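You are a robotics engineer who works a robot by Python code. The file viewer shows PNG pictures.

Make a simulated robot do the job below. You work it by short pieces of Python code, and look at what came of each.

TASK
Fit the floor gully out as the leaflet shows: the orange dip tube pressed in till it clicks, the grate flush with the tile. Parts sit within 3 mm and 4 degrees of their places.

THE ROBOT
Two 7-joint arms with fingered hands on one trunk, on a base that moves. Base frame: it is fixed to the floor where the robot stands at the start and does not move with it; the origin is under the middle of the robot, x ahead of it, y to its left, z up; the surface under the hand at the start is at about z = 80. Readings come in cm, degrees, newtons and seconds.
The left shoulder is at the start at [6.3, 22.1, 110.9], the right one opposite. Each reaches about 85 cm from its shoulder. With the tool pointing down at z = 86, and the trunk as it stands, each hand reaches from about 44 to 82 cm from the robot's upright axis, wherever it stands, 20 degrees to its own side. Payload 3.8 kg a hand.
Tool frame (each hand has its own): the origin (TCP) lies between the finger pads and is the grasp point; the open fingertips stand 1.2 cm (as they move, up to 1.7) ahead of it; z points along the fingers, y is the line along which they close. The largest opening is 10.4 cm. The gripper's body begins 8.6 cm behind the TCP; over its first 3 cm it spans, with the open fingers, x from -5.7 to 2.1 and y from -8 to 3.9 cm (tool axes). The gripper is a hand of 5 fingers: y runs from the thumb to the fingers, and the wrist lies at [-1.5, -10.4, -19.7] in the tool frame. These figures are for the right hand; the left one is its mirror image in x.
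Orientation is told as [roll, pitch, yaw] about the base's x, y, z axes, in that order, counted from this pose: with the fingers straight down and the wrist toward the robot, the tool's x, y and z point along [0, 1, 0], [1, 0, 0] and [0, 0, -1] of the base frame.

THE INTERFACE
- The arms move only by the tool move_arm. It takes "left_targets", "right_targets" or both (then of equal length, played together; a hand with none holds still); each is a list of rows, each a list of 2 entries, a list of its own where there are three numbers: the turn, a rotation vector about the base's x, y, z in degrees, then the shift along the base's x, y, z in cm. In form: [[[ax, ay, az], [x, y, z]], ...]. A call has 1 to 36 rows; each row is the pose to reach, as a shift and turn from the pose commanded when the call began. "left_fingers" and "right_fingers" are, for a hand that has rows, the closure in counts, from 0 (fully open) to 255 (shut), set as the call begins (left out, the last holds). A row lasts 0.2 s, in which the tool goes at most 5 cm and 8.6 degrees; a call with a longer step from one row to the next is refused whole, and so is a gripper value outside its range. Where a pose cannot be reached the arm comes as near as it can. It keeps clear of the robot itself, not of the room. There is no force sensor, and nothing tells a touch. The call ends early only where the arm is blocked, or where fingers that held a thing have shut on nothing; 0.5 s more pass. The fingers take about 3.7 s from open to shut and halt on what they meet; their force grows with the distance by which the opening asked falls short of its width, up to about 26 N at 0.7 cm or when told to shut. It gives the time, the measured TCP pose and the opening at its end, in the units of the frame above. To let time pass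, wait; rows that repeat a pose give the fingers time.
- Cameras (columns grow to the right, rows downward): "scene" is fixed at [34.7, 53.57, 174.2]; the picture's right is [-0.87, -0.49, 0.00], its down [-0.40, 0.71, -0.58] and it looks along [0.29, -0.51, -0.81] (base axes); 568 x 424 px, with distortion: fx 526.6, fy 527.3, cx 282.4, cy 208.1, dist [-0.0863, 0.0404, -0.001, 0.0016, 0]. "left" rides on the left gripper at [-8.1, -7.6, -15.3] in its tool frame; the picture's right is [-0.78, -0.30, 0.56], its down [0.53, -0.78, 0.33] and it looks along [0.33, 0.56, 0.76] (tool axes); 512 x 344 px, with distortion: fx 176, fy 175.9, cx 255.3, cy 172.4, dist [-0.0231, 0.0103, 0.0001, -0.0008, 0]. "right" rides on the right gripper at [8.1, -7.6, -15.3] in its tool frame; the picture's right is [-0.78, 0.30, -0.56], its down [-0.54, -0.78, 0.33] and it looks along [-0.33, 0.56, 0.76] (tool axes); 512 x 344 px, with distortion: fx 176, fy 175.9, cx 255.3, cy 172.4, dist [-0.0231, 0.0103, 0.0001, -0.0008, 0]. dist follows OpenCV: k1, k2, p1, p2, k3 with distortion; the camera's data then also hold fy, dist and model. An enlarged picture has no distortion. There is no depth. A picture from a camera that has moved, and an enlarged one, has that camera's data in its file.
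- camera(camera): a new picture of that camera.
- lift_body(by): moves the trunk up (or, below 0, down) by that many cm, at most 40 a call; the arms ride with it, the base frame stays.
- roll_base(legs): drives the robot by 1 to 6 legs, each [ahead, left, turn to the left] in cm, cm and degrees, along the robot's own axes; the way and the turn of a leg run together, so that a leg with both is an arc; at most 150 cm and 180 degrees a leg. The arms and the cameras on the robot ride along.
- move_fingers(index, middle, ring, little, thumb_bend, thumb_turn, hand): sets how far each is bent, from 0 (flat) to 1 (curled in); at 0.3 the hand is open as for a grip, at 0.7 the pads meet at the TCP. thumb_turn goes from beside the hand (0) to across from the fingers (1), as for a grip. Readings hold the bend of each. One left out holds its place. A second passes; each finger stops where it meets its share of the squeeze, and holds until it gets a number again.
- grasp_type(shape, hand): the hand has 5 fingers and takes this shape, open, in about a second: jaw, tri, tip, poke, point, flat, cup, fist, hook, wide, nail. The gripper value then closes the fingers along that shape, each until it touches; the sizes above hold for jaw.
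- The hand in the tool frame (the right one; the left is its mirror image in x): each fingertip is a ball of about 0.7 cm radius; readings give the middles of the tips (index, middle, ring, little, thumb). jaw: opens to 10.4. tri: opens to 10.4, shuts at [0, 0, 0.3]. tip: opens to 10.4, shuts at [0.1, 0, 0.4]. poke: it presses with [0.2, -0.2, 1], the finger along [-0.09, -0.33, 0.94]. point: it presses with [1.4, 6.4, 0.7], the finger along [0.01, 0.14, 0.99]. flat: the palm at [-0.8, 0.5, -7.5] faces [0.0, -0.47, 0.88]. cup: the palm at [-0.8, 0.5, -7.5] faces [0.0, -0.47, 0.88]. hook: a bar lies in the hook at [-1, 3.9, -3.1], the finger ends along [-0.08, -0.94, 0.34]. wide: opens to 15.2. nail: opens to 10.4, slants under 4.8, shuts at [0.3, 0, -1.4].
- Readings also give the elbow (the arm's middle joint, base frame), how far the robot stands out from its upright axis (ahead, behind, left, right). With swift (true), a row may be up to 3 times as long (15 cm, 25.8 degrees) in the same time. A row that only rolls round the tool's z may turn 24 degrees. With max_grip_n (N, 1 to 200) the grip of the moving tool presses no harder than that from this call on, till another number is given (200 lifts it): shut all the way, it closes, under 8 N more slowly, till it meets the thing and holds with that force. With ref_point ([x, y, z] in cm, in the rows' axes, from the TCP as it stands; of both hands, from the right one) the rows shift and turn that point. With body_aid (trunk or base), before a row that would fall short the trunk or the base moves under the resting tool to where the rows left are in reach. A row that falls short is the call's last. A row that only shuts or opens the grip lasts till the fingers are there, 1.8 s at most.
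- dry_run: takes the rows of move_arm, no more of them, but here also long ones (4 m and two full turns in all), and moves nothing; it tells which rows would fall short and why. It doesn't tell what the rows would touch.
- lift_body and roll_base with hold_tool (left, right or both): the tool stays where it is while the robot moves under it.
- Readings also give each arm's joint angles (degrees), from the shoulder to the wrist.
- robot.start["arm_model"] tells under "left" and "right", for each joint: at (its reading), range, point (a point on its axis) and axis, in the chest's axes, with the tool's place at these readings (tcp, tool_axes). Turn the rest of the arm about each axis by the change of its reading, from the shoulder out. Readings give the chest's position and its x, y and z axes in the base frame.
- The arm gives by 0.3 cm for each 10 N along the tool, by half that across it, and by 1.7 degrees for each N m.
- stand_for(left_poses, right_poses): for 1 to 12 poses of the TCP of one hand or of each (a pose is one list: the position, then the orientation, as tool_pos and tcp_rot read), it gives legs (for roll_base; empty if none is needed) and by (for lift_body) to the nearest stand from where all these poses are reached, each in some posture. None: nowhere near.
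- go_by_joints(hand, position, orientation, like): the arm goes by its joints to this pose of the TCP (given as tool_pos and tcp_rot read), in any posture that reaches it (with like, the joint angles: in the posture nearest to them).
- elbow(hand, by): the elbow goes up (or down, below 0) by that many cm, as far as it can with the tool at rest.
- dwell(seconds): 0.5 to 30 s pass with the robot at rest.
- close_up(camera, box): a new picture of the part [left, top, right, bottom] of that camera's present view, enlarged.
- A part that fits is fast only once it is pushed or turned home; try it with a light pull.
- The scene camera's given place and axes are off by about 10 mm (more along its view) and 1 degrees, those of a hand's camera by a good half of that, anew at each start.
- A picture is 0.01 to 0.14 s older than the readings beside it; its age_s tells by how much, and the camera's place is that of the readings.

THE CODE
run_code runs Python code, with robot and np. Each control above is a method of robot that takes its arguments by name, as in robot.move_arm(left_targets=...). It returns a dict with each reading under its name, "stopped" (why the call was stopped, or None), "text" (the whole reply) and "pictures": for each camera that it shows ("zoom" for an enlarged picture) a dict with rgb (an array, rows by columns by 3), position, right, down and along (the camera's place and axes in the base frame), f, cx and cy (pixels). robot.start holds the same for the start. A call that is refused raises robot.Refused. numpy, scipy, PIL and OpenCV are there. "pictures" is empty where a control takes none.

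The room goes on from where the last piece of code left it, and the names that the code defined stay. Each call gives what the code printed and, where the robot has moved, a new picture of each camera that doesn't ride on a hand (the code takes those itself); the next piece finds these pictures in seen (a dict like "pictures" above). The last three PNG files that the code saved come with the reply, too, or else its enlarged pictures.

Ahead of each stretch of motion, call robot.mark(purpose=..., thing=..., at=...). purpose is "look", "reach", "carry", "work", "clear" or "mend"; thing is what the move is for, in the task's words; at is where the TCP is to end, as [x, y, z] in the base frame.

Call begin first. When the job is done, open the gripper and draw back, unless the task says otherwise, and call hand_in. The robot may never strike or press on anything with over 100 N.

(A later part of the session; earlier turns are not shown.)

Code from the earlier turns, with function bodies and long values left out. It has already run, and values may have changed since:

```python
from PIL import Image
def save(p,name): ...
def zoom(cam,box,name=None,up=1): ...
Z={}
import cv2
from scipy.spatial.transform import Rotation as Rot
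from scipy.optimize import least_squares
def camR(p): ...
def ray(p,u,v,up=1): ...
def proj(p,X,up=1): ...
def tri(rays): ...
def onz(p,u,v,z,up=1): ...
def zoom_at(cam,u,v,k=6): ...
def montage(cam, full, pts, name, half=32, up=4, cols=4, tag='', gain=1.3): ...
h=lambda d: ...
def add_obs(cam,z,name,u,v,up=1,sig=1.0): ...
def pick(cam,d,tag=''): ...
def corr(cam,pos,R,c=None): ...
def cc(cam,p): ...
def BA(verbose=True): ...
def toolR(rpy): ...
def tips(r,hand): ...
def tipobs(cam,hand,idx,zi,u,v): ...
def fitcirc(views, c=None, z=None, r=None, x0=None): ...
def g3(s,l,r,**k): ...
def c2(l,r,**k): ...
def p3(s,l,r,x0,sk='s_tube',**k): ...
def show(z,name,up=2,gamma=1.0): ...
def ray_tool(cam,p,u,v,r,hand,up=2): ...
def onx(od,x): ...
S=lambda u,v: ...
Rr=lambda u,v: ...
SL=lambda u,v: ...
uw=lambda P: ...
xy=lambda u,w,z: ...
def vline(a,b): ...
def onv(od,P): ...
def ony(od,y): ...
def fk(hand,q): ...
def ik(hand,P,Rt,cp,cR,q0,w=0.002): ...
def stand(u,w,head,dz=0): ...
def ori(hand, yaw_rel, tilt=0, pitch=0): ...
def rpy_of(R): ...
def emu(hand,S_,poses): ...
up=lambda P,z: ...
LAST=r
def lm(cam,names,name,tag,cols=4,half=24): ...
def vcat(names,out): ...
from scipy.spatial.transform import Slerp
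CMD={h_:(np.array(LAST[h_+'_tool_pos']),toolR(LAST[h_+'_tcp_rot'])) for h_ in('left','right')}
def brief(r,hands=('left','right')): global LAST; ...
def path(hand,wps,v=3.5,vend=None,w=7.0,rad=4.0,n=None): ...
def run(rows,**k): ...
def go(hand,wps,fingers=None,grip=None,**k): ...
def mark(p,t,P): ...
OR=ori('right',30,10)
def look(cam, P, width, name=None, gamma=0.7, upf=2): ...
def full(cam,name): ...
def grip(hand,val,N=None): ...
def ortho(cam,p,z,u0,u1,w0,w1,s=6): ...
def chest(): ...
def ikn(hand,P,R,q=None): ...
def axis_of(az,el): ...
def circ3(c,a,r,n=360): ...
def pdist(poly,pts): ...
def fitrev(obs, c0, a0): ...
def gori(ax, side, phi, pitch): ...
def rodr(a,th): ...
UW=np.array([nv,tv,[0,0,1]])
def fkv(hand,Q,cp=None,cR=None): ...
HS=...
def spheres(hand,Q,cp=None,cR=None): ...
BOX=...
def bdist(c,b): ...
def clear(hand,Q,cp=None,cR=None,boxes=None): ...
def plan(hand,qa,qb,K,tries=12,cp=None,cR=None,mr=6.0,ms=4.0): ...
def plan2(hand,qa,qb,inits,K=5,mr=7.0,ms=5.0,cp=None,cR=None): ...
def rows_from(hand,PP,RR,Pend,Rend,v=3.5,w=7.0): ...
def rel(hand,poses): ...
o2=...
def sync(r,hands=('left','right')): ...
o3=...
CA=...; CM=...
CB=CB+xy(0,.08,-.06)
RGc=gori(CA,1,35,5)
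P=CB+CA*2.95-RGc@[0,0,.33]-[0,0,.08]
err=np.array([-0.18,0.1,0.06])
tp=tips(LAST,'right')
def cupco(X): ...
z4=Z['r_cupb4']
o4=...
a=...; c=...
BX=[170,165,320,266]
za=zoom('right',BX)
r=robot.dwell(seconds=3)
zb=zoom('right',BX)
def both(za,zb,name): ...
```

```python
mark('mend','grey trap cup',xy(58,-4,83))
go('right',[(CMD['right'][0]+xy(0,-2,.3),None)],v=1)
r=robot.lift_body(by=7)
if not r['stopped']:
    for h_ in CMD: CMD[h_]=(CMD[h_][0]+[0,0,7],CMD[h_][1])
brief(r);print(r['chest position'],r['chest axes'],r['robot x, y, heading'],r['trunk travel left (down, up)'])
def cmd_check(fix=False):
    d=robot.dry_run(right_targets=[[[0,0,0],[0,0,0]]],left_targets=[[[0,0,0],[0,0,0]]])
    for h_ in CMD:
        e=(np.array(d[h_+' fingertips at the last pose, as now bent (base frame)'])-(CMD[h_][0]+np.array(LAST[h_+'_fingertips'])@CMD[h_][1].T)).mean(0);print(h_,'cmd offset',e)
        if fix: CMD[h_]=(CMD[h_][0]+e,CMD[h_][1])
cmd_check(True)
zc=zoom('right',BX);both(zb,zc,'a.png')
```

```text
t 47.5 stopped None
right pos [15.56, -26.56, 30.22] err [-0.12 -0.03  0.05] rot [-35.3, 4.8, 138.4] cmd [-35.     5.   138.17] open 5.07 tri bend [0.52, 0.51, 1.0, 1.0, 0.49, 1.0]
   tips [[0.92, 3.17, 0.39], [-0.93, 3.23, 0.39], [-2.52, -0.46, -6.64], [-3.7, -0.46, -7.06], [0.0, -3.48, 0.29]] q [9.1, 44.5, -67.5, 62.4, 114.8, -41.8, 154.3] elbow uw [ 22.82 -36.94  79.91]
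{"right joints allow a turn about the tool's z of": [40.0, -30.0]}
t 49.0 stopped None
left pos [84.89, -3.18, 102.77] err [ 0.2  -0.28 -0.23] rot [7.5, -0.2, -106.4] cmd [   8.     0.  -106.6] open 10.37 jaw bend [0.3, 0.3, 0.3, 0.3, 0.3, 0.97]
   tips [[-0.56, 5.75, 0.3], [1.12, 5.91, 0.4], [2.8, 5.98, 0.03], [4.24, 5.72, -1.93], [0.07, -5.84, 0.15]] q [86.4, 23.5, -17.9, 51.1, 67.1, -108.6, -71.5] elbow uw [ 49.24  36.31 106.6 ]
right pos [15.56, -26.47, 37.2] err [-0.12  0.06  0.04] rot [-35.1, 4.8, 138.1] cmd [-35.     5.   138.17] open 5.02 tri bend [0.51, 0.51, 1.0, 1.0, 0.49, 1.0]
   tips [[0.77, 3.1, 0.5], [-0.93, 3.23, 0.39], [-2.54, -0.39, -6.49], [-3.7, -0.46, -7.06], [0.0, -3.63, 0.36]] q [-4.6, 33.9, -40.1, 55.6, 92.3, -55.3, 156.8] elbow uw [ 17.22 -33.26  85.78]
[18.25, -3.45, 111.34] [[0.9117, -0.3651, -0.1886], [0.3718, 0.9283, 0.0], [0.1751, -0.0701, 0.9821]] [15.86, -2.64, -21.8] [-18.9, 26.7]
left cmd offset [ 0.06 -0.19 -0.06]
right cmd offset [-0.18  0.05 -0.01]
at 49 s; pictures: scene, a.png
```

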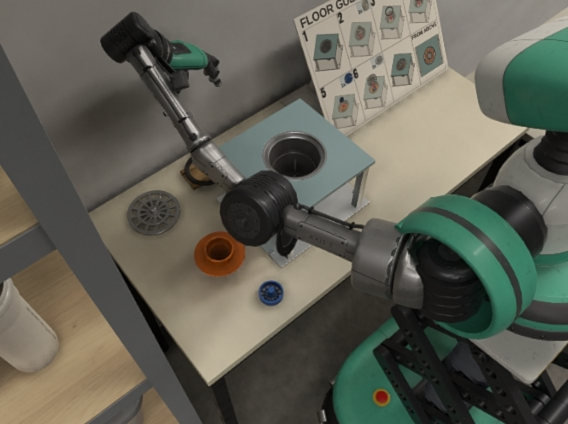

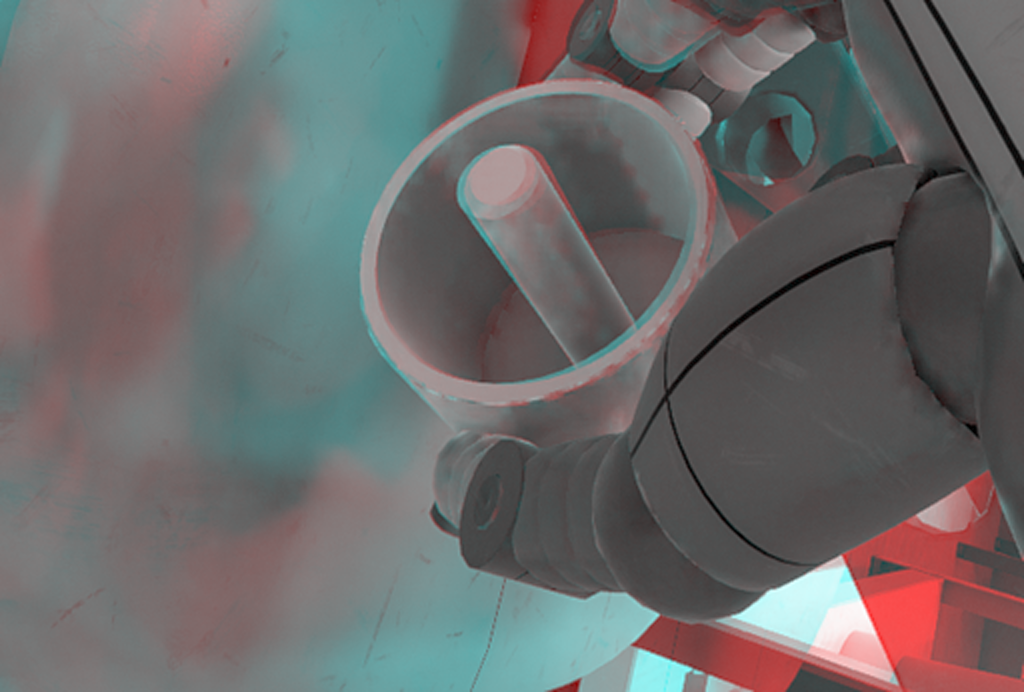

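```python
def edgepts(cam,z,c,a,rad,pol,rng_=6,n=72,sel=None,thr=4,chan=None):
    # edge points near the projected circle; pol>0: brighter outside
    q=cc(cam,z);g=cv2.GaussianBlur((z['rgb'].astype(np.float32)@np.array(chan or [1/3]*3,np.float32)),(0,0),.7)
    C=circ3(c,a,rad,n)[:-1];uv=proj(q,C);tg=np.roll(uv,-1,0)-np.roll(uv,1,0);N=np.stack([tg[:,1],-tg[:,0]],1);N/=np.linalg.norm(N,axis=1)[:,None]
    N*=np.sign(((uv-uv.mean(0))*N).sum(1))[:,None];t=np.arange(-rng_,rng_+.01,.25);out=[]
    from scipy.ndimage import map_coordinates
    for X,p,nn in zip(C,uv,N):
        if sel and not sel(X,p): continue
        s=p+t[:,None]*nn
        if s.min()<1 or s[:,0].max()>g.shape[1]-2 or s[:,1].max()>g.shape[0]-2: continue
        d=np.gradient(map_coordinates(g,[s[:,1],s[:,0]],order=1))*4;d=np.convolve(d,[.2]*5,'same');d=np.abs(d) if pol==0 else d*pol;k=np.argmax(d)
        if d[k]>thr and 1<k<len(t)-2: out.append(s[k])
    return np.array(out)
def fitauto(specs,c,a,name=None,extra=[],rngs=(10,4,2)):
    # specs: (cam,pic,h,r,pol,dict)
    for rg_ in rngs:
        obs=[(cam,z,1,h_,rad,edgepts(cam,z,c+a*h_,a,rad,pol,rg_,**k)) for cam,z,h_,rad,pol,k in specs]
        obs=[o for o in obs if len(o[5])]
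        c,a,e=fitrev(obs+extra,c,a)
    if name:
        ims={}
        for cam,z,_,h_,rad,pts in obs:
            im=ims.setdefault(id(z),cv2.resize((255*(z['rgb']/255.)**.6).astype('uint8'),None,fx=2,fy=2,interpolation=cv2.INTER_CUBIC))
            cv2.polylines(im,[(proj(cc(cam,z),circ3(c+a*h_,a,rad),2)*16).astype(np.int32)],True,(0,255,0),1,cv2.LINE_AA,4)
            for p in pts: cv2.circle(im,(int(p[0]*2+1),int(p[1]*2+1)),2,(255,0,0),-1)
        W=max(i.shape[1] for i in ims.values());Image.fromarray(np.vstack([np.pad(i,((0,0),(0,W-i.shape[1]),(0,0))) for i in ims.values()])).save(name)
    return c,a,e
def pose(hand): return np.array(LAST[hand+'_tool_pos']),toolR(LAST[hand+'_tcp_rot'])
_ls=least_squares
def fitrev(obs,c0,a0):
    a0=np.array(a0,float);e1=np.cross(a0,[0.3,0.2,1] if abs(a0[2])<.8 else [1,0,0]);e1/=np.linalg.norm(e1);e2=np.cross(a0,e1)
    qs=[cc(o[0],o[1]) for o in obs]
    def ax(x): a=a0+x[3]*e1+x[4]*e2; return a/np.linalg.norm(a)
    def f(x):
        r=[];a=ax(x)
        for q,(cam,p,up_,h_,rad,pts) in zip(qs,obs):
            s=((x[:3]-q['position'])@q['along'])/q['f']/up_
            if rad==0: r.append((proj(q,x[:3]+a*h_,up_)[0]-pts[0])*s*3)
            else: r.append(pdist(proj(q,circ3(x[:3]+a*h_,a,rad,180),up_),pts)*s)
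        return np.concatenate(r)
    s=_ls(f,[*c0,0,0],loss='cauchy',f_scale=.03);return s.x[:3],ax(s.x),round(float(np.median(np.abs(s.fun))),3)
p,R=pose('right');c0=p+R@[0,0,.33]-CA*2.95
c,a,e=fitauto([('right',zc,4.7,2.59,1,{}),('right',zc,6.08,.53,-1,{'n':24,'thr':1})],c0,CA,'a.png')
cup_t=(R.T@(c-p),R.T@a);print(cup_t,e)
def in_cup():
    for i in(0,1,4):
        d=np.array(LAST['right_fingertips'][i])-cup_t[0];h_=d@cup_t[1];rr=d-h_*cup_t[1];print(i,'h',round(h_,2),'r',round(np.linalg.norm(rr),2),'ang',round(np.degrees(np.arctan2(rr@np.cross(cup_t[1],[0,1,0]),rr[1]))))
in_cup()
HS=np.vstack([HS[2:7],[[0,3.5,-1,2],[0,-3.5,-1,2],[*(cup_t[0]+2.4*cup_t[1]),3.8]]])
def upright(Rh,a_t):
    a=Rh@a_t;v=np.cross(a,[0,0,1]);return Rot.from_rotvec(v/np.linalg.norm(v)*np.arccos(a[2])).as_matrix()@Rh
Ru=upright(R,cup_t[1])
for yaw in(-150,-165,-180,-195):
    Rs_=Rot.from_euler('z',yaw,degrees=True).as_matrix()@Ru
    print(yaw,end=' ');q=ikn('right',xy(58,-3,80.1)-Rs_@cup_t[0],Rs_,np.array([30,70,-50,120,110,-40,0.]));print({k:round(float(v.min()),1) for k,v in clear('right',q).items() if v.min()<8})
```

```text
(array([-2.38,  0.04,  1.82]), array([ 0.82,  0.  , -0.57])) 0.009
0 h 3.35 r 3.12 ang 13
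1 h 2.01 r 3.2 ang -6
4 h 2.77 r 3.68 ang 178
-150 [ 32.  67. -48. 123.  91. -23.  31.] 0.0 elbow [ 29. -45.  99.] wrist [ 52. -22.  93.]
{'table': -1.3, 'leaf': 0.7, 'stand': 6.2}
-165 [ -2.  44. -14. 132.  52. -39.  52.] 0.0 elbow [ 20. -38.  89.] wrist [ 47. -20.  93.]
{'table': -1.3, 'side': 7.0, 'leaf': 2.1, 'stand': 6.2}
-180 [  78.   72. -107.  139.  164.   40.  -25.] 0.01 elbow [ 33. -45. 105.] wrist [ 43. -17.  93.]
{'table': -1.3, 'leaf': 3.8, 'stand': 6.2}
-195 [ 29.  62. -62. 142. 163.  59. -39.] 0.0 elbow [ 28. -43.  96.] wrist [ 40. -12.  93.]
{'table': -1.3, 'leaf': 4.5, 'stand': 6.2, 'lift': 7.5, 'torso': 4.0}
at 49 s; pictures: a.png
```

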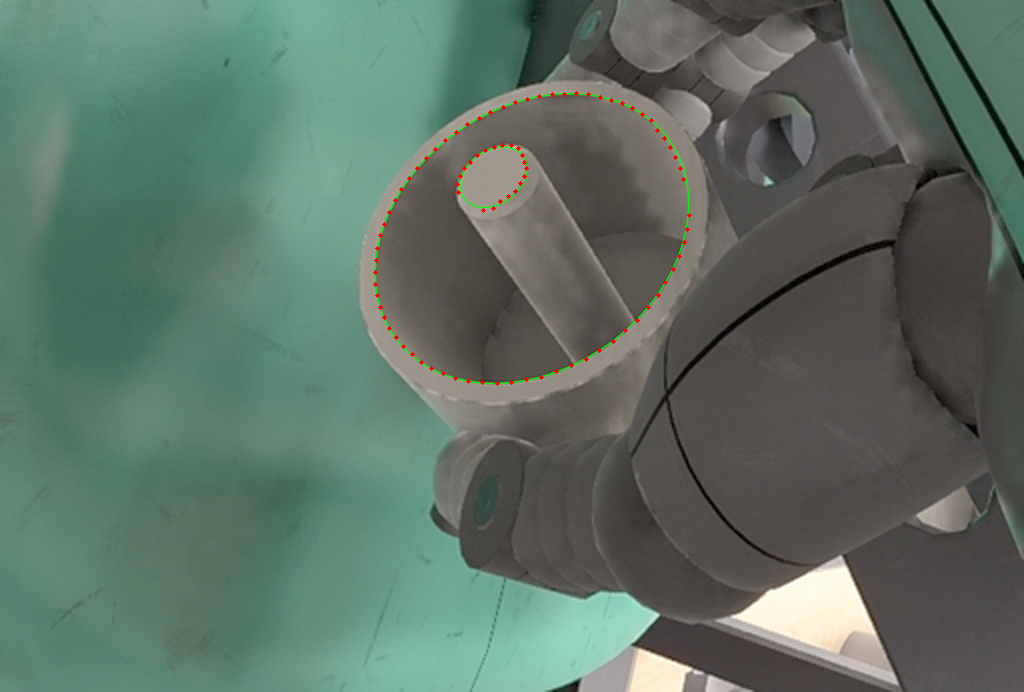

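```python
BOX['leaf']=([74,-44,80],[87,2,107])
Rs_=Rot.from_euler('z',-148,degrees=True).as_matrix()@Ru;SET=xy(57,-3,80.1)
Pe=SET+[0,0,7]-Rs_@cup_t[0]
qa=np.array(LAST['right_joint angles']);qb=ikn('right',Pe,Rs_,np.array([50,70,-55,120,110,-40,10.]))
mid=[[-17,86,-53,124,79,-55,104],[20,116,-70,136,109,-65,30],[50,110,-68,135,112,-78,5]]
Q,PP,RR=plan2('right',qa,qb,[[qa]+mid+[qb],[qa,[-45,30,-10,120,80,-70,150],[-45,50,0,134,60,-50,100],[0,70,-20,134,80,-40,50],qb],[qa,qb]],K=6,mr=6.5,ms=4.5)
UP=rows_from('right',PP,RR,Pe,Rs_,v=2.2,w=5.0);print(len(UP))
print(robot.dry_run(right_targets=rel('right',UP[::-2][::-1][-36:]))['text'])
```

```text
[ 49.  75. -56. 130.  98. -25.  37.] 0.0 elbow [ 29. -46. 104.] wrist [ 52. -23. 100.]
[np.float64(12.4), np.float64(12.4), np.float64(12.9)]
{'table': 5.7, 'leg': 6.6, 'side': 5.7, 'leaf': 8.5, 'stand': 6.2, 'lift': 4.3, 'torso': 4.5}
   [ -5.  34. -40.  56.  92. -55. 157.] tcp [ 24. -19.  37.] wrist [ 29. -31.  55.] elbow [ 17. -33.  86.] cam [ 26. -37.  46.]
   [-13.  41. -42.  81.  59. -58. 160.] tcp [ 20. -18.  41.] wrist [ 28. -26.  60.] elbow [ 15. -36.  88.] cam [ 31. -32.  52.]
   [-13.  62. -52. 102.  68. -55. 137.] tcp [ 18. -18.  51.] wrist [ 28. -27.  68.] elbow [ 17. -43.  95.] cam [ 33. -29.  59.]
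   [ -6.  83. -64. 120.  85. -46. 103.] tcp [ 14. -18.  62.] wrist [ 26. -30.  77.] elbow [ 21. -47. 104.] cam [ 32. -26.  68.]
   [  3. 101. -74. 132. 107. -43.  56.] tcp [ 13. -19.  73.] wrist [ 27. -33.  84.] elbow [ 23. -48. 113.] cam [ 32. -25.  80.]
   [ 20. 114. -70. 136. 135. -62.  25.] tcp [ 22. -20.  84.] wrist [ 35. -37.  92.] elbow [ 22. -46. 120.] cam [ 39. -27.  92.]
   [ 40. 112. -56. 135. 148. -74.  27.] tcp [ 34. -18.  93.] wrist [ 45. -35. 102.] elbow [ 19. -47. 119.] cam [ 48. -25. 105.]
   [ 50.  93. -52. 135. 131. -49.  34.] tcp [47. -9. 93.] wrist [ 49. -28. 105.] elbow [ 24. -48. 111.] cam [ 51. -19. 110.]
   [ 49.  75. -56. 130.  98. -25.  37.] tcp [57. -3. 90.] wrist [ 52. -23. 100.] elbow [ 29. -46. 104.] cam [ 51. -14. 106.]
58
every row is in reach
right fingertips at the last pose, as now bent (base frame): [[55.0, -23.3, 90.5], [55.0, -24.4, 89.1], [50.8, -30.6, 91.7], [50.6, -31.8, 91.1], [48.3, -23.3, 89.9]]
at 49 s; pictures: scene
```

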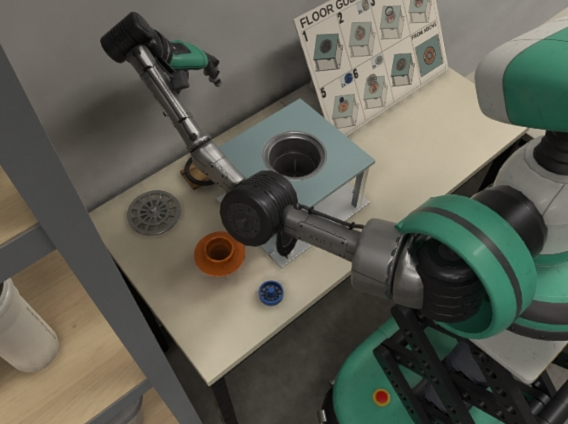

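```python
def resample(poses,v,w):
    PP=np.array([CMD['right'][0]]+[p for p,_ in poses]);RR=np.array([CMD['right'][1]]+[r for _,r in poses])
    return rows_from('right',PP,RR,PP[-1],RR[-1],v=v,w=w)
def cup_in_hand(name=None):
    global cup_t
    z=zoom('right',BX);p,R=pose('right')
    c,a,e=fitauto([('right',z,4.7,2.59,1,{}),('right',z,6.08,.53,-1,{'n':24,'thr':1})],p+R@cup_t[0],R@cup_t[1],name)
    cup_t=(R.T@(c-p),R.T@a);print(cup_t,e,'world',c,a);in_cup();return c,a
rows=rel('right',resample(UP[:26],2.2,5.0));t_=robot.dry_run(right_targets=rows)['text'];print(len(rows),t_)
if t_.startswith('every'):
    mark('mend','grey trap cup',Pe-[0,0,7])
    run({'right':rows});cup_in_hand('a.png')
```

```text
28 every row is in reach
right fingertips at the last pose, as now bent (base frame): [[5.3, -22.0, 64.8], [3.7, -22.4, 65.4], [5.2, -28.6, 70.2], [4.2, -29.3, 70.8], [7.0, -20.9, 71.2]]
t 55.0 stopped None
right pos [5.65, -21.88, 67.9] err [-0.11  0.1  -0.09] rot [-71.9, 65.8, -149.8] cmd [ -71.4    65.84 -149.6 ] open 5.03 tri bend [0.52, 0.51, 1.0, 1.0, 0.49, 1.0]
   tips [[0.91, 2.99, 0.39], [-0.82, 3.16, 0.41], [-2.54, -0.39, -6.49], [-3.7, -0.46, -7.06], [0.0, -3.63, 0.36]] q [-15.4, 92.8, -56.3, 127.1, 95.4, -42.9, 79.8] elbow uw [ 22.93 -48.01 108.9 ]
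{"right joints allow a turn about the tool's z of": [120.0, -20.0]}
(array([-2.4 , -0.23,  1.72]), array([ 0.82, -0.01, -0.58])) 0.007 world [  3.16 -20.57  68.83] [ 0.88 -0.42 -0.24]
0 h 3.45 r 3.34 ang 14
1 h 2.03 r 3.41 ang -3
4 h 2.76 r 3.39 ang 175
at 55 s; pictures: scene, a.png
```

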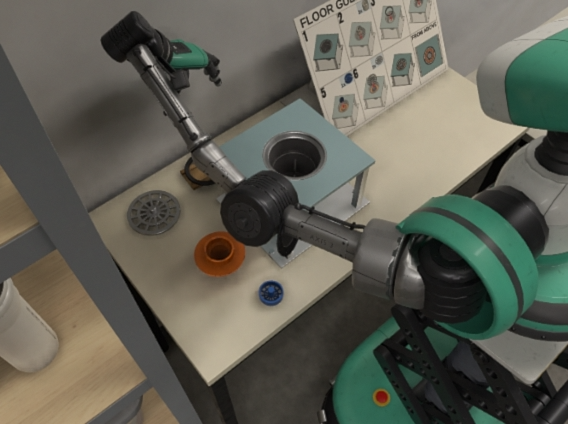

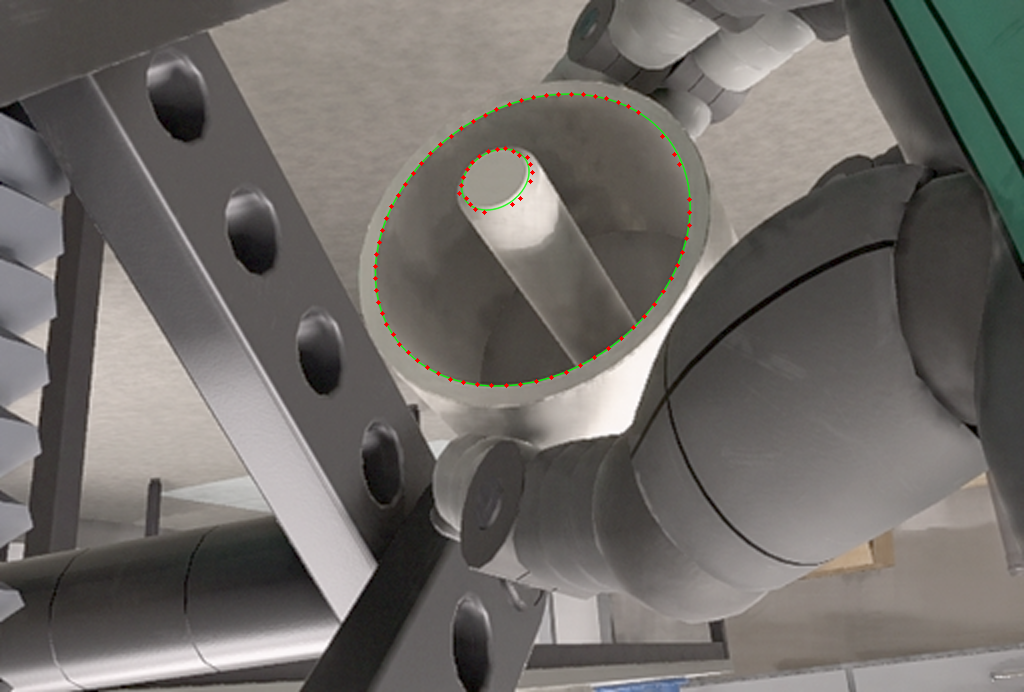

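```python
U2=resample(UP[26:],2.3,5.2);print(len(U2))
print('probe',robot.dry_run(right_targets=rel('right',[(P+R@[-1,0,2.5],R) for P,R in U2]))['text'])
print('probe',robot.dry_run(right_targets=rel('right',[(P+xy(0,2,0),Rot.from_rotvec(np.cross(R@[1.5,10.4,19.7],xy(0,2,0))/22.3**2).as_matrix()@R) for P,R in U2]))['text'])
print([uw(P+R@(cup_t[0]+2.4*cup_t[1])).round().tolist() for P,R in U2[::2]])
q=cc('scene',seen['scene']);print('torso side',[uw(onx((lambda o,d:(UW@o,UW@d))(*ray(q,*p)),16)@UW) for p in[(530,338),(530,302)]])
```

```text
32
probe every row is in reach
right fingertips at the last pose, as now bent (base frame): [[55.1, -21.8, 88.4], [55.2, -22.8, 87.0], [51.0, -29.1, 89.5], [50.8, -30.3, 88.8], [48.4, -21.8, 87.7]]
probe every row is in reach
right fingertips at the last pose, as now bent (base frame): [[55.6, -21.4, 90.7], [55.8, -22.4, 89.2], [51.7, -28.8, 91.5], [51.5, -30.0, 90.8], [49.0, -21.5, 89.9]]
[[13.0, -18.0, 69.0], [13.0, -19.0, 72.0], [13.0, -19.0, 75.0], [16.0, -20.0, 79.0], [19.0, -20.0, 82.0], [22.0, -20.0, 85.0], [25.0, -20.0, 88.0], [29.0, -20.0, 91.0], [32.0, -18.0, 93.0], [36.0, -16.0, 93.0], [40.0, -14.0, 93.0], [44.0, -11.0, 93.0], [48.0, -9.0, 92.0], [51.0, -7.0, 91.0], [55.0, -5.0, 90.0], [57.0, -3.0, 90.0]]
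torso side [array([ 16.  , 126.  , 272.79]), array([  16.  , -202.9 , -211.82])]
at 55 s; pictures: scene
```

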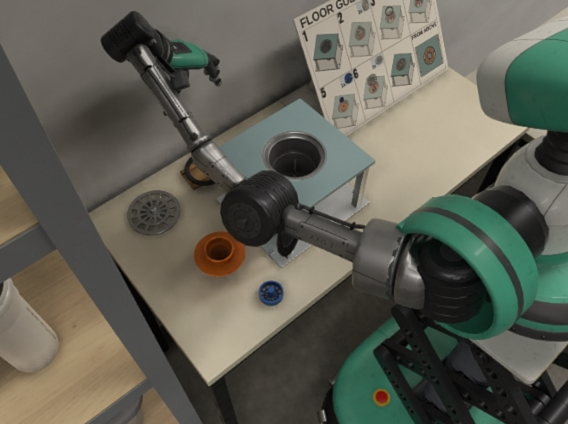

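```python
rows=rel('right',U2);t_=robot.dry_run(right_targets=rows)['text'];print(len(rows),t_)
if t_.startswith('every'):
    run({'right':rows});c,a=cup_in_hand('a.png')
    zs=look('scene',c+a*3,20,'b.png')
```

```text
32 every row is in reach
right fingertips at the last pose, as now bent (base frame): [[54.9, -23.3, 90.6], [55.0, -24.3, 89.2], [50.8, -30.6, 91.7], [50.6, -31.8, 91.1], [48.3, -23.3, 89.9]]
t 61.7 stopped None
right pos [51.93, -23.96, 90.15] err [ 0.1  -0.04  0.06] rot [55.1, -0.2, -5.2] cmd [55.45 -0.18 -5.24] open 4.98 tri bend [0.52, 0.51, 1.0, 1.0, 0.5, 1.0]
   tips [[0.91, 3.1, 0.44], [-0.82, 3.16, 0.41], [-2.54, -0.39, -6.49], [-3.7, -0.46, -7.06], [-0.04, -3.51, 0.32]] q [26.5, 66.9, -30.8, 129.6, 90.0, -34.6, 38.2] elbow uw [ 27.85 -44.99  99.01]
{"right joints allow a turn about the tool's z of": [140.0, -200.0]}
(array([-2.52, -0.12,  1.82]), array([ 0.81,  0.01, -0.58])) 0.008 world [ 51.83 -23.9   87.05] [ 0.01 -0.01  1.  ]
0 h 3.62 r 3.3 ang 15
1 h 2.23 r 3.26 ang -3
4 h 2.85 r 3.43 ang 176
at 62 s; pictures: scene, a.png, b.png
```

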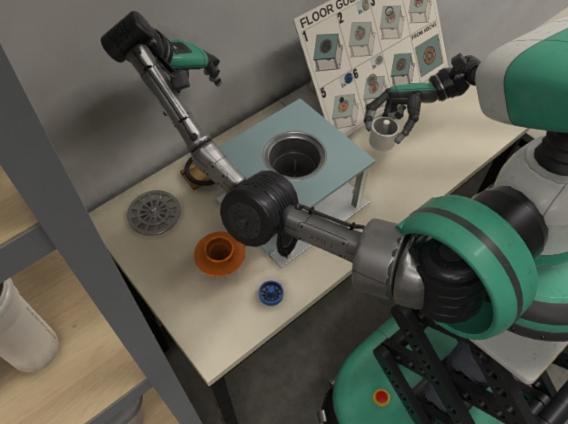

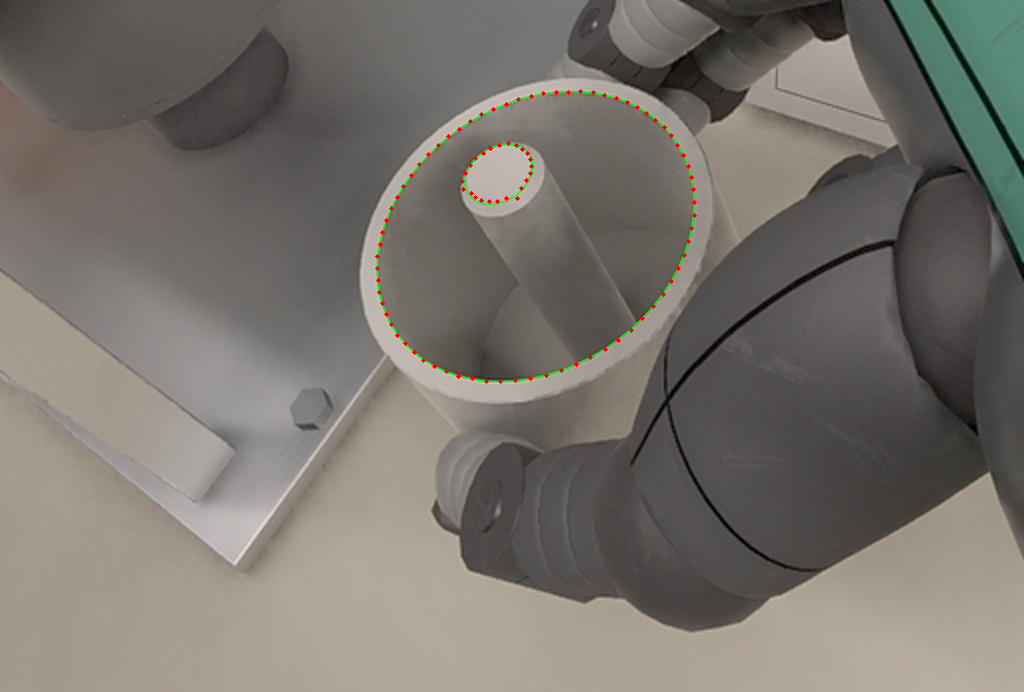

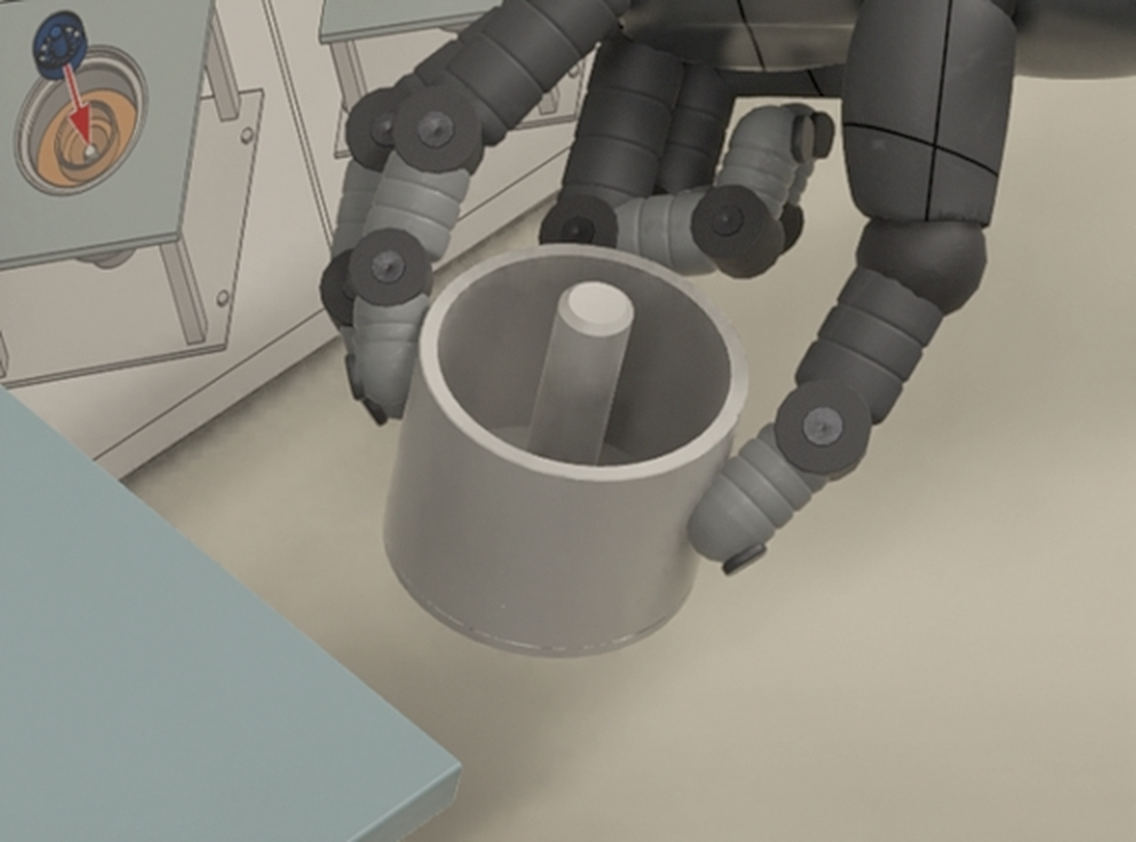

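```python
for n,p_,x_ in[('iPIP',(436,127),1.95),('iDIP',(387,267),1.75),('mPIP',(385,128),0),('mDIP',(357,285),-.1),('rPIP',(577,231),-1.8),('rDIP',(727,218),-1.8),('tIP',(822,427),1.12),('tMCP',(920,260),0.2),('ttip',(727,523),0)]:
    print(n,onx(ray_tool('scene',zs,*p_,LAST,'right'),x_))
zr=zoom('right',BX)
c,a,e=fitauto([('right',zr,4.7,2.59,1,{}),('right',zr,6.08,.53,-1,{'n':24,'thr':1}),('scene',zs,4.7,2.59,1,{}),('scene',zs,6.08,.53,-1,{'n':24,'thr':1})],c,a);print(c,a,e)
P=CMD['right'][0]+[0,0,80.1-c[2]]
mark('mend','grey trap cup',P)
go('right',[(P,None)],v=1.6)
c,a=cup_in_hand('a.png');look('scene',c+[0,0,4],24,'b.png')
```

```text
iPIP [ 1.95  4.05 -3.43]
iDIP [ 1.75  3.71 -0.87]
mPIP [ 0.    5.38 -3.37]
mDIP [-0.1   4.51 -0.63]
rPIP [-1.8   1.75 -3.41]
rDIP [-1.8  -0.59 -4.72]
tIP [ 1.12 -4.41 -1.58]
tMCP [ 0.2  -4.4  -5.06]
ttip [ 0.   -3.52  0.47]
[ 51.82 -23.89  87.05] [ 0.   -0.01  1.  ] 0.019
t 63.4 stopped None
right pos [52.02, -23.89, 83.1] err [ 0.19  0.03 -0.03] rot [55.2, -0.2, -5.3] cmd [55.45 -0.18 -5.24] open 4.98 tri bend [0.52, 0.51, 1.0, 1.0, 0.5, 1.0]
   tips [[0.91, 3.1, 0.44], [-0.82, 3.16, 0.41], [-2.54, -0.39, -6.49], [-3.7, -0.46, -7.06], [-0.04, -3.51, 0.32]] q [21.0, 62.3, -34.9, 123.2, 89.8, -30.3, 27.3] elbow uw [ 26.99 -43.69  96.35]
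{"right joints allow a turn about the tool's z of": [150.0, 0.0]}
(array([-2.57, -0.21,  1.75]), array([ 0.82,  0.  , -0.57])) 0.007 world [ 51.82 -23.9   79.99] [ 0. -0.  1.]
0 h 3.61 r 3.42 ang 16
1 h 2.21 r 3.36 ang -2
4 h 2.88 r 3.32 ang 175
at 63 s; pictures: scene, a.png, b.png
```

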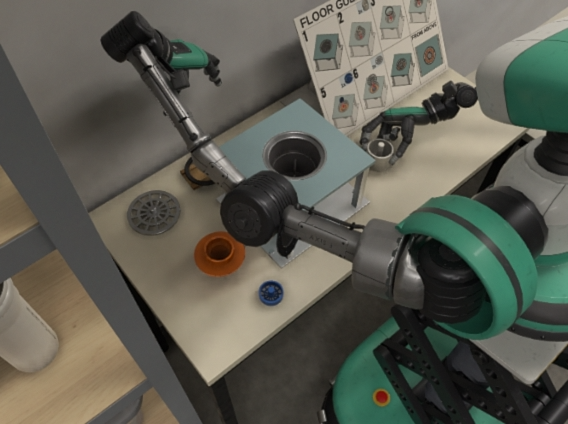

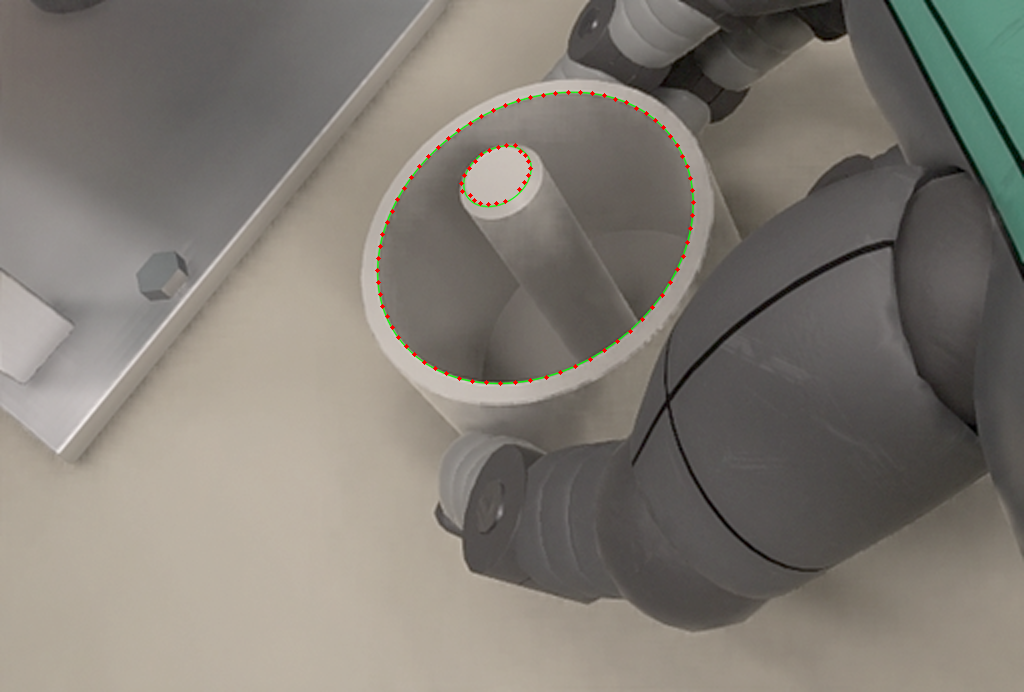

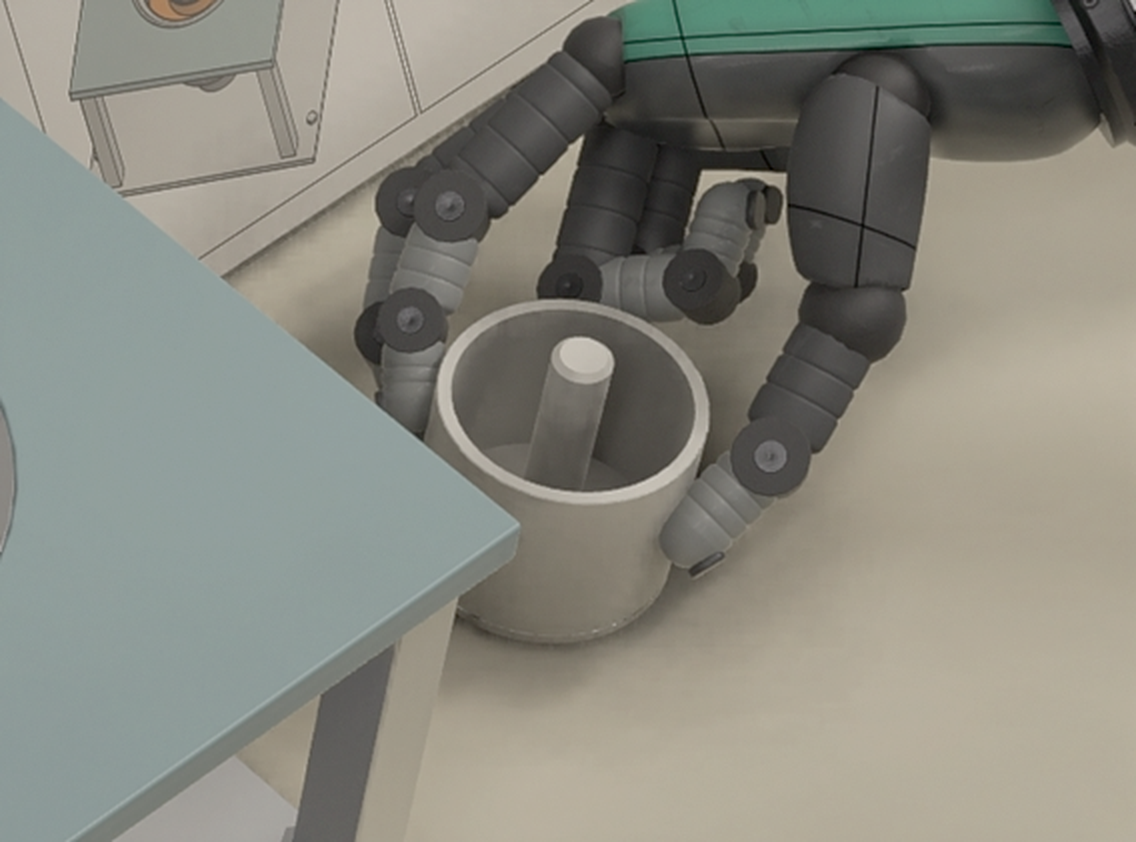

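```python
CUP=c.copy()
mark('mend','grey trap cup',up(CUP,85.7))
grip('right',72)
p0,R0_=CMD['right']
Rm=Slerp([0,1],Rot.from_matrix([R0_,OR]))(0.08).as_matrix()
rows=path('right',[(p0+[0,0,5],Rm),(up(CUP,90.5),OR)],rad=2);t_=robot.dry_run(right_targets=rows)['text'];print(len(rows),t_)
if t_.startswith('every'):
    run({'right':rows})
    zs=look('scene',CUP+[0,0,6],16);zr=look('right',CUP+[0,0,5],12)
    c,a,e=fitauto([('right',zr,4.7,2.59,1,{}),('right',zr,6.08,.53,-1,{'n':24,'thr':1}),('scene',zs,4.7,2.59,1,{}),('scene',zs,6.08,.53,-1,{'n':24,'thr':1})],CUP,np.array([0,0,1.]),'a.png');print(c,a,e)
```

```text
t 65.1 stopped None
right pos [52.02, -23.91, 83.14] err [0.19 0.01 0.01] rot [55.2, -0.2, -5.3] cmd [55.45 -0.18 -5.24] open 7.42 tri bend [0.41, 0.42, 0.95, 0.97, 0.43, 0.99]
   tips [[0.88, 4.52, 0.41], [-0.76, 4.44, 0.46], [-2.51, -0.68, -5.64], [-3.73, -0.76, -6.26], [-0.01, -4.46, 0.33]] q [21.0, 62.4, -34.8, 123.3, 89.7, -30.3, 27.4] elbow uw [ 26.99 -43.69  96.35]
{"right joints allow a turn about the tool's z of": [150.0, 0.0]}
13 every row is in reach
right fingertips at the last pose, as now bent (base frame): [[56.2, -22.4, 90.0], [56.3, -24.1, 90.3], [51.4, -25.4, 96.5], [51.5, -26.5, 97.4], [47.4, -24.6, 90.2]]
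t 68.0 stopped None
right pos [51.97, -23.82, 90.54] err [0.15 0.08 0.04] rot [-10.2, -0.2, 8.5] cmd [-10.    0.    8.4] open 7.42 tri bend [0.41, 0.41, 0.95, 0.96, 0.43, 0.99]
   tips [[0.88, 4.52, 0.41], [-0.76, 4.44, 0.46], [-2.51, -0.68, -5.64], [-3.58, -0.83, -6.17], [-0.01, -4.46, 0.33]] q [63.5, 42.7, -57.0, 138.5, 40.3, -95.4, 42.4] elbow uw [ 41.27 -36.4   97.95]
{"right joints allow a turn about the tool's z of": [110.0, -230.0]}
[ 51.75 -23.74  80.15] [ 0.01 -0.01  1.  ] 0.015
at 68 s; pictures: scene, a.png
```

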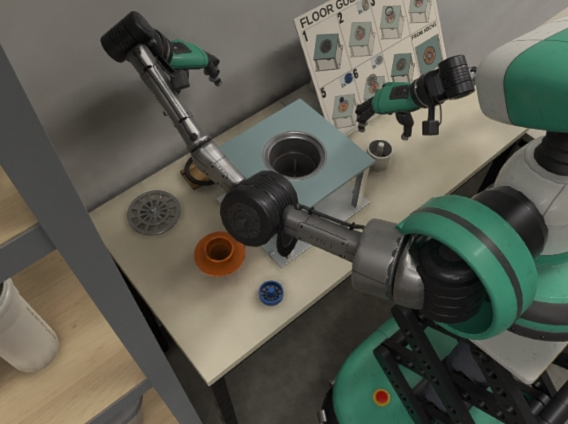

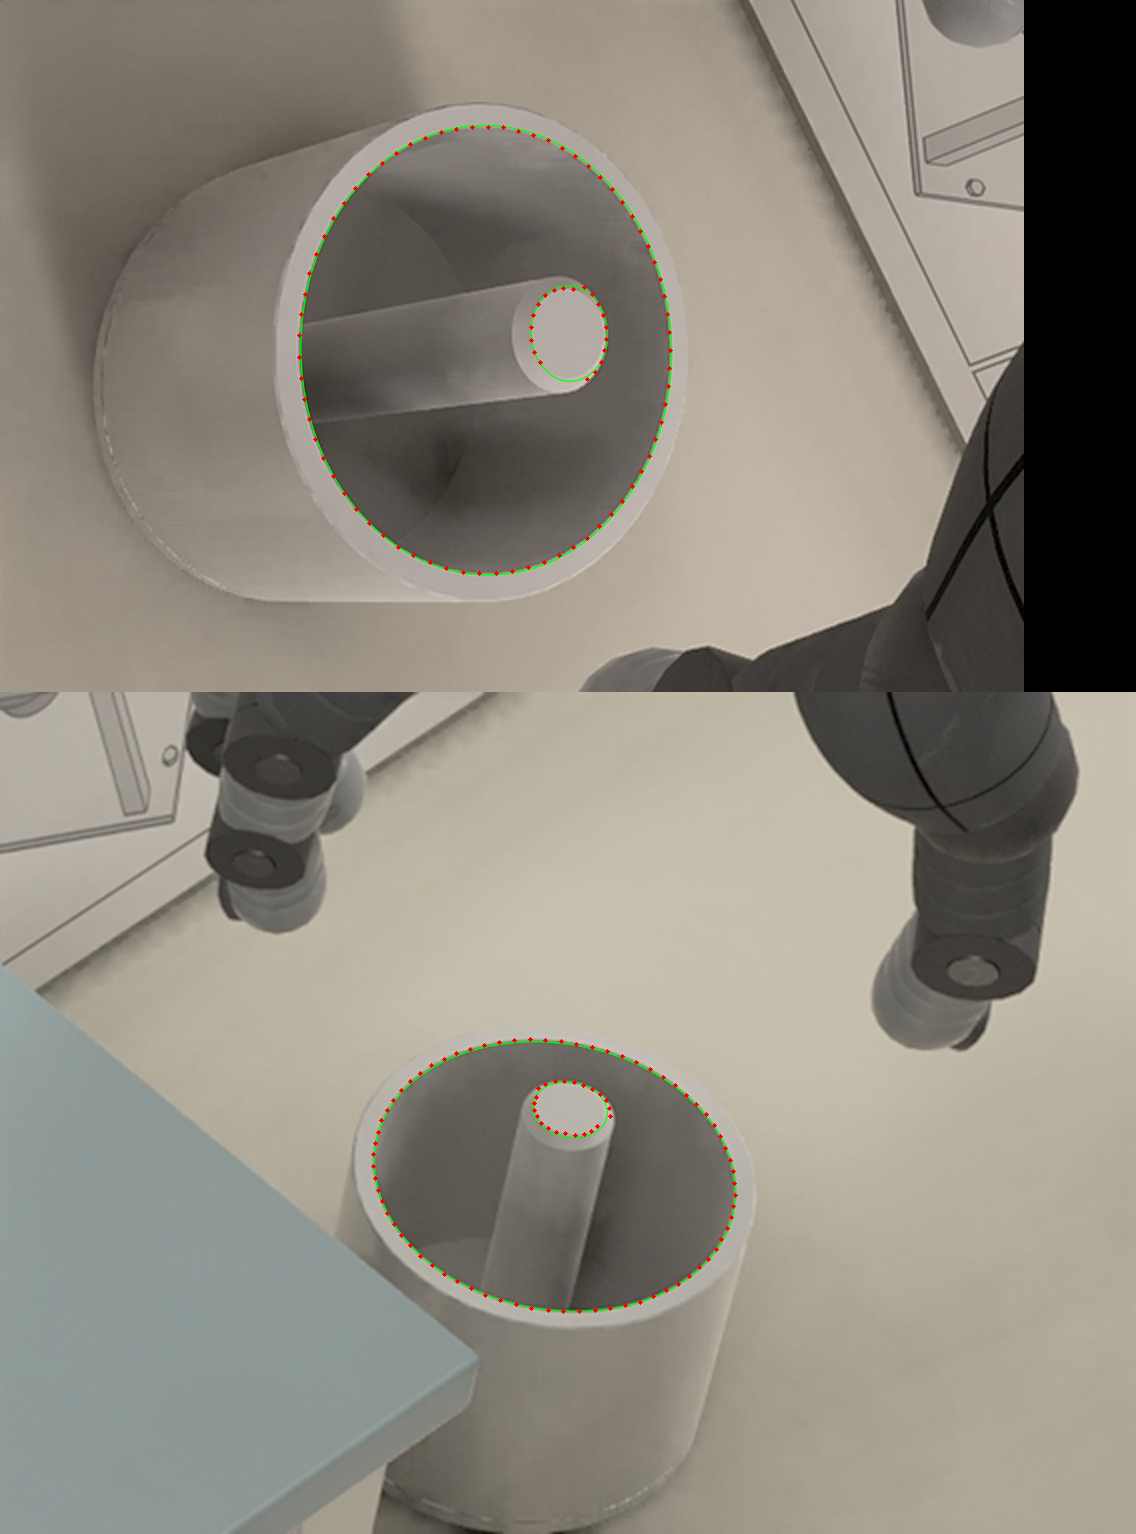

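```python
POST=c+a*6.08
OR=ori('right',30,6)
def herr(hand): return np.array(LAST[hand+'_tool_pos'])-CMD[hand][0]
P=up(POST,85.7)-OR@[0,0.0,0.38]-herr('right')*.7
mark('mend','grey trap cup',P)
go('right',[(P,OR)],fingers=196,n=11)
zs=look('scene',POST+[0,0,0.5],13,'a.png');zr=look('right',POST-[0,0,.5],11,'b.png')
p,R=pose('right');print('post in tool',R.T@(POST-[0,0,.5]-p))
```

```text
t 70.5 stopped None
right pos [51.69, -23.76, 86.11] err [0.03 0.07 0.06] rot [-6.3, 0.1, 8.4] cmd [-6.  -0.   8.4] open 2.39 tri bend [0.61, 0.61, 0.95, 0.96, 0.61, 1.0]
   tips [[0.93, 1.86, 0.42], [-0.84, 1.91, 0.41], [-2.5, -0.76, -5.47], [-3.58, -0.83, -6.17], [0.04, -1.99, 0.34]] q [57.6, 46.5, -59.4, 137.4, 36.9, -86.2, 43.1] elbow uw [ 38.81 -38.13  96.59]
{"right joints allow a turn about the tool's z of": [40.0, -230.0]}
post in tool [-0.02  0.08  0.38]
at 71 s; pictures: scene, a.png, b.png
```

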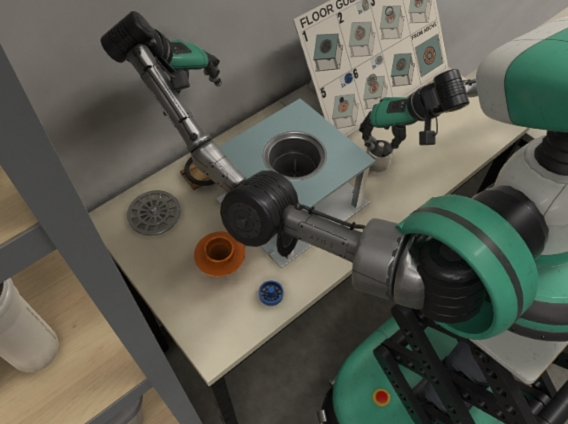

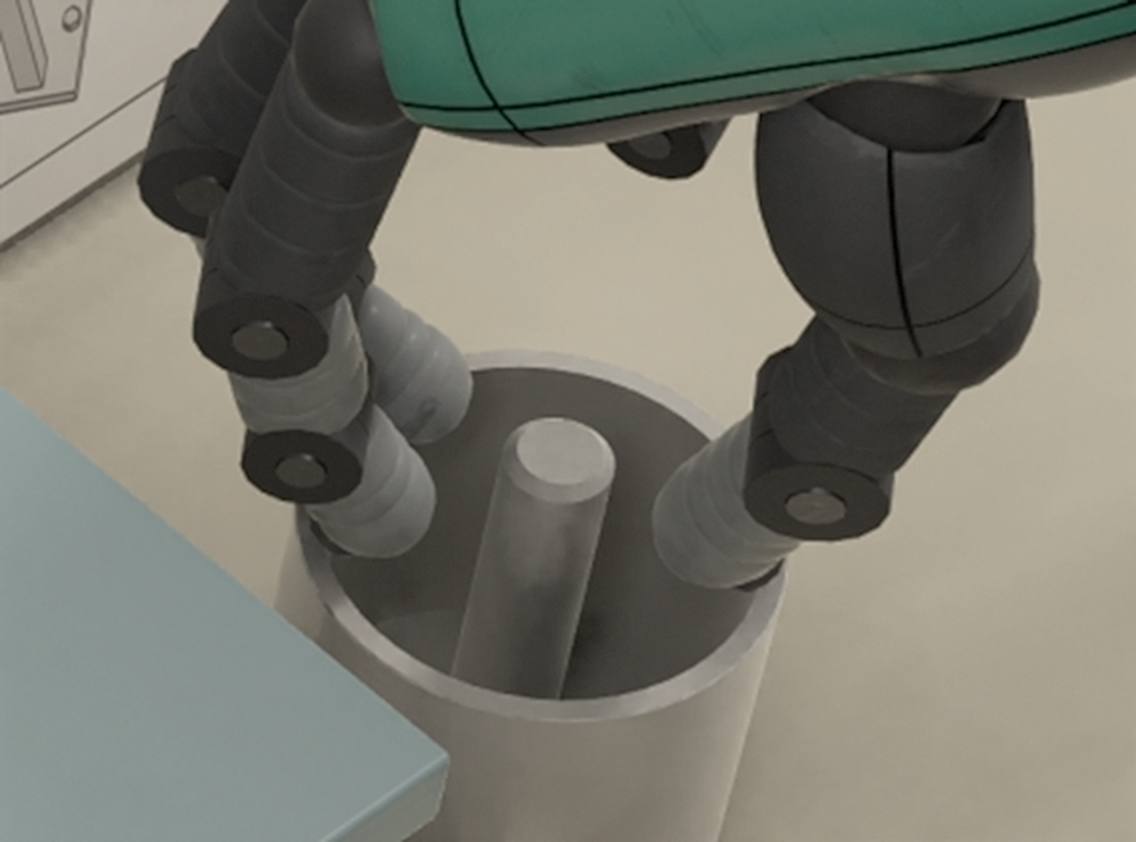

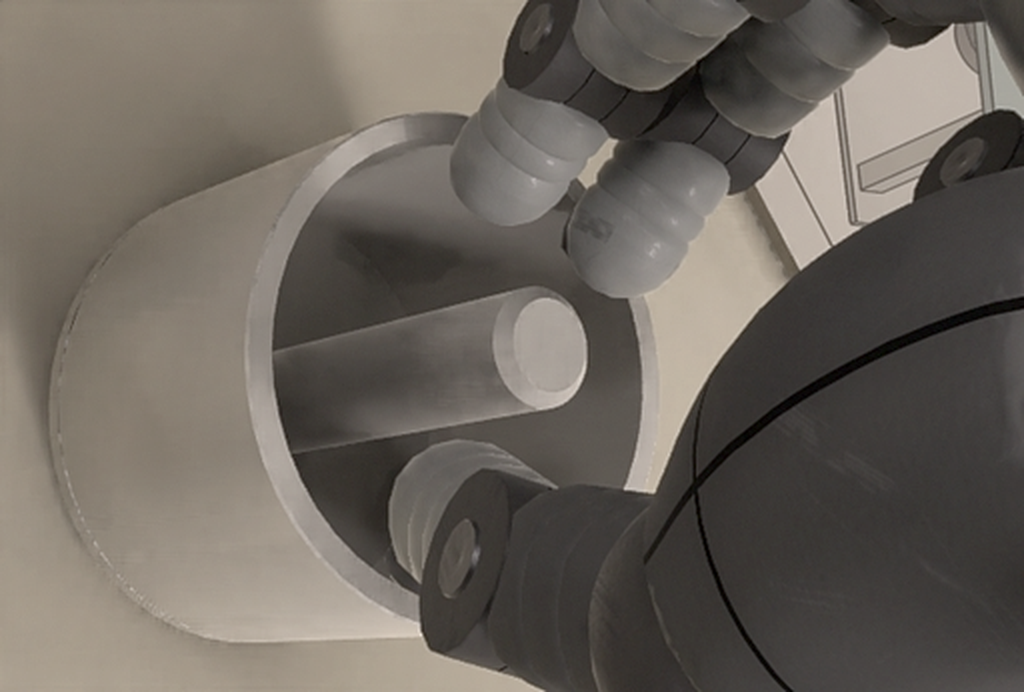

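```python
run({'right':[[[0,0,0],[0,0,z_]] for z_ in(-.15,-.3,-.35,-.35,-.35,-.35)]},right_fingers=255,max_grip_n=3.5)
BX2=[195,172,285,250]
za=zoom('right',BX2)
if LAST['right_opening']<1.4:
    go('right',[(CMD['right'][0]+[0,0,0.8],None)],v=.6)
    zb=zoom('right',BX2)
    r=robot.dwell(seconds=3);brief(r,['right'])
    zc=zoom('right',BX2)
    both(za,zb,'a.png');both(zb,zc,'b.png')
look('scene',POST+[0,0,0.5],13,'c.png')
```

```text
t 72.0 stopped None
right pos [51.75, -23.78, 85.67] err [ 0.09  0.05 -0.03] rot [-6.3, 0.0, 8.4] cmd [-6.  -0.   8.4] open 0.49 tri bend [0.68, 0.68, 0.98, 0.99, 0.67, 1.0]
   tips [[0.88, 0.94, 0.42], [-0.78, 0.84, 0.42], [-2.4, -0.8, -5.86], [-3.58, -0.74, -6.47], [0.0, -1.19, 0.3]] q [57.1, 46.8, -59.7, 137.4, 36.3, -85.7, 43.1] elbow uw [ 38.6  -38.02  96.85]
{"right joints allow a turn about the tool's z of": [40.0, -230.0]}
t 73.1 stopped None
right pos [51.81, -23.77, 86.61] err [0.15 0.06 0.11] rot [-6.4, 0.1, 8.4] cmd [-6.  -0.   8.4] open 0.46 tri bend [0.68, 0.68, 0.98, 0.99, 0.68, 1.0]
   tips [[0.81, 0.83, 0.39], [-0.78, 0.84, 0.42], [-2.38, -0.75, -5.94], [-3.59, -0.7, -6.67], [0.0, -1.19, 0.3]] q [58.0, 46.4, -58.9, 137.6, 37.6, -86.8, 43.0] elbow uw [ 38.92 -37.92  97.15]
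{"right joints allow a turn about the tool's z of": [40.0, -230.0]}
t 76.1 stopped None
right pos [51.81, -23.8, 86.58] err [0.15 0.03 0.08] rot [-6.4, 0.0, 8.5] cmd [-6.  -0.   8.4] open 0.53 tri bend [0.68, 0.68, 0.99, 1.0, 0.67, 1.0]
   tips [[0.8, 0.89, 0.4], [-0.78, 0.84, 0.42], [-2.53, -0.71, -6.11], [-3.67, -0.64, -6.73], [0.0, -1.19, 0.3]] q [58.0, 46.4, -58.9, 137.6, 37.6, -86.8, 43.0] elbow uw [ 38.92 -37.92  97.15]
at 76 s; pictures: scene, a.png, b.png, c.png
```

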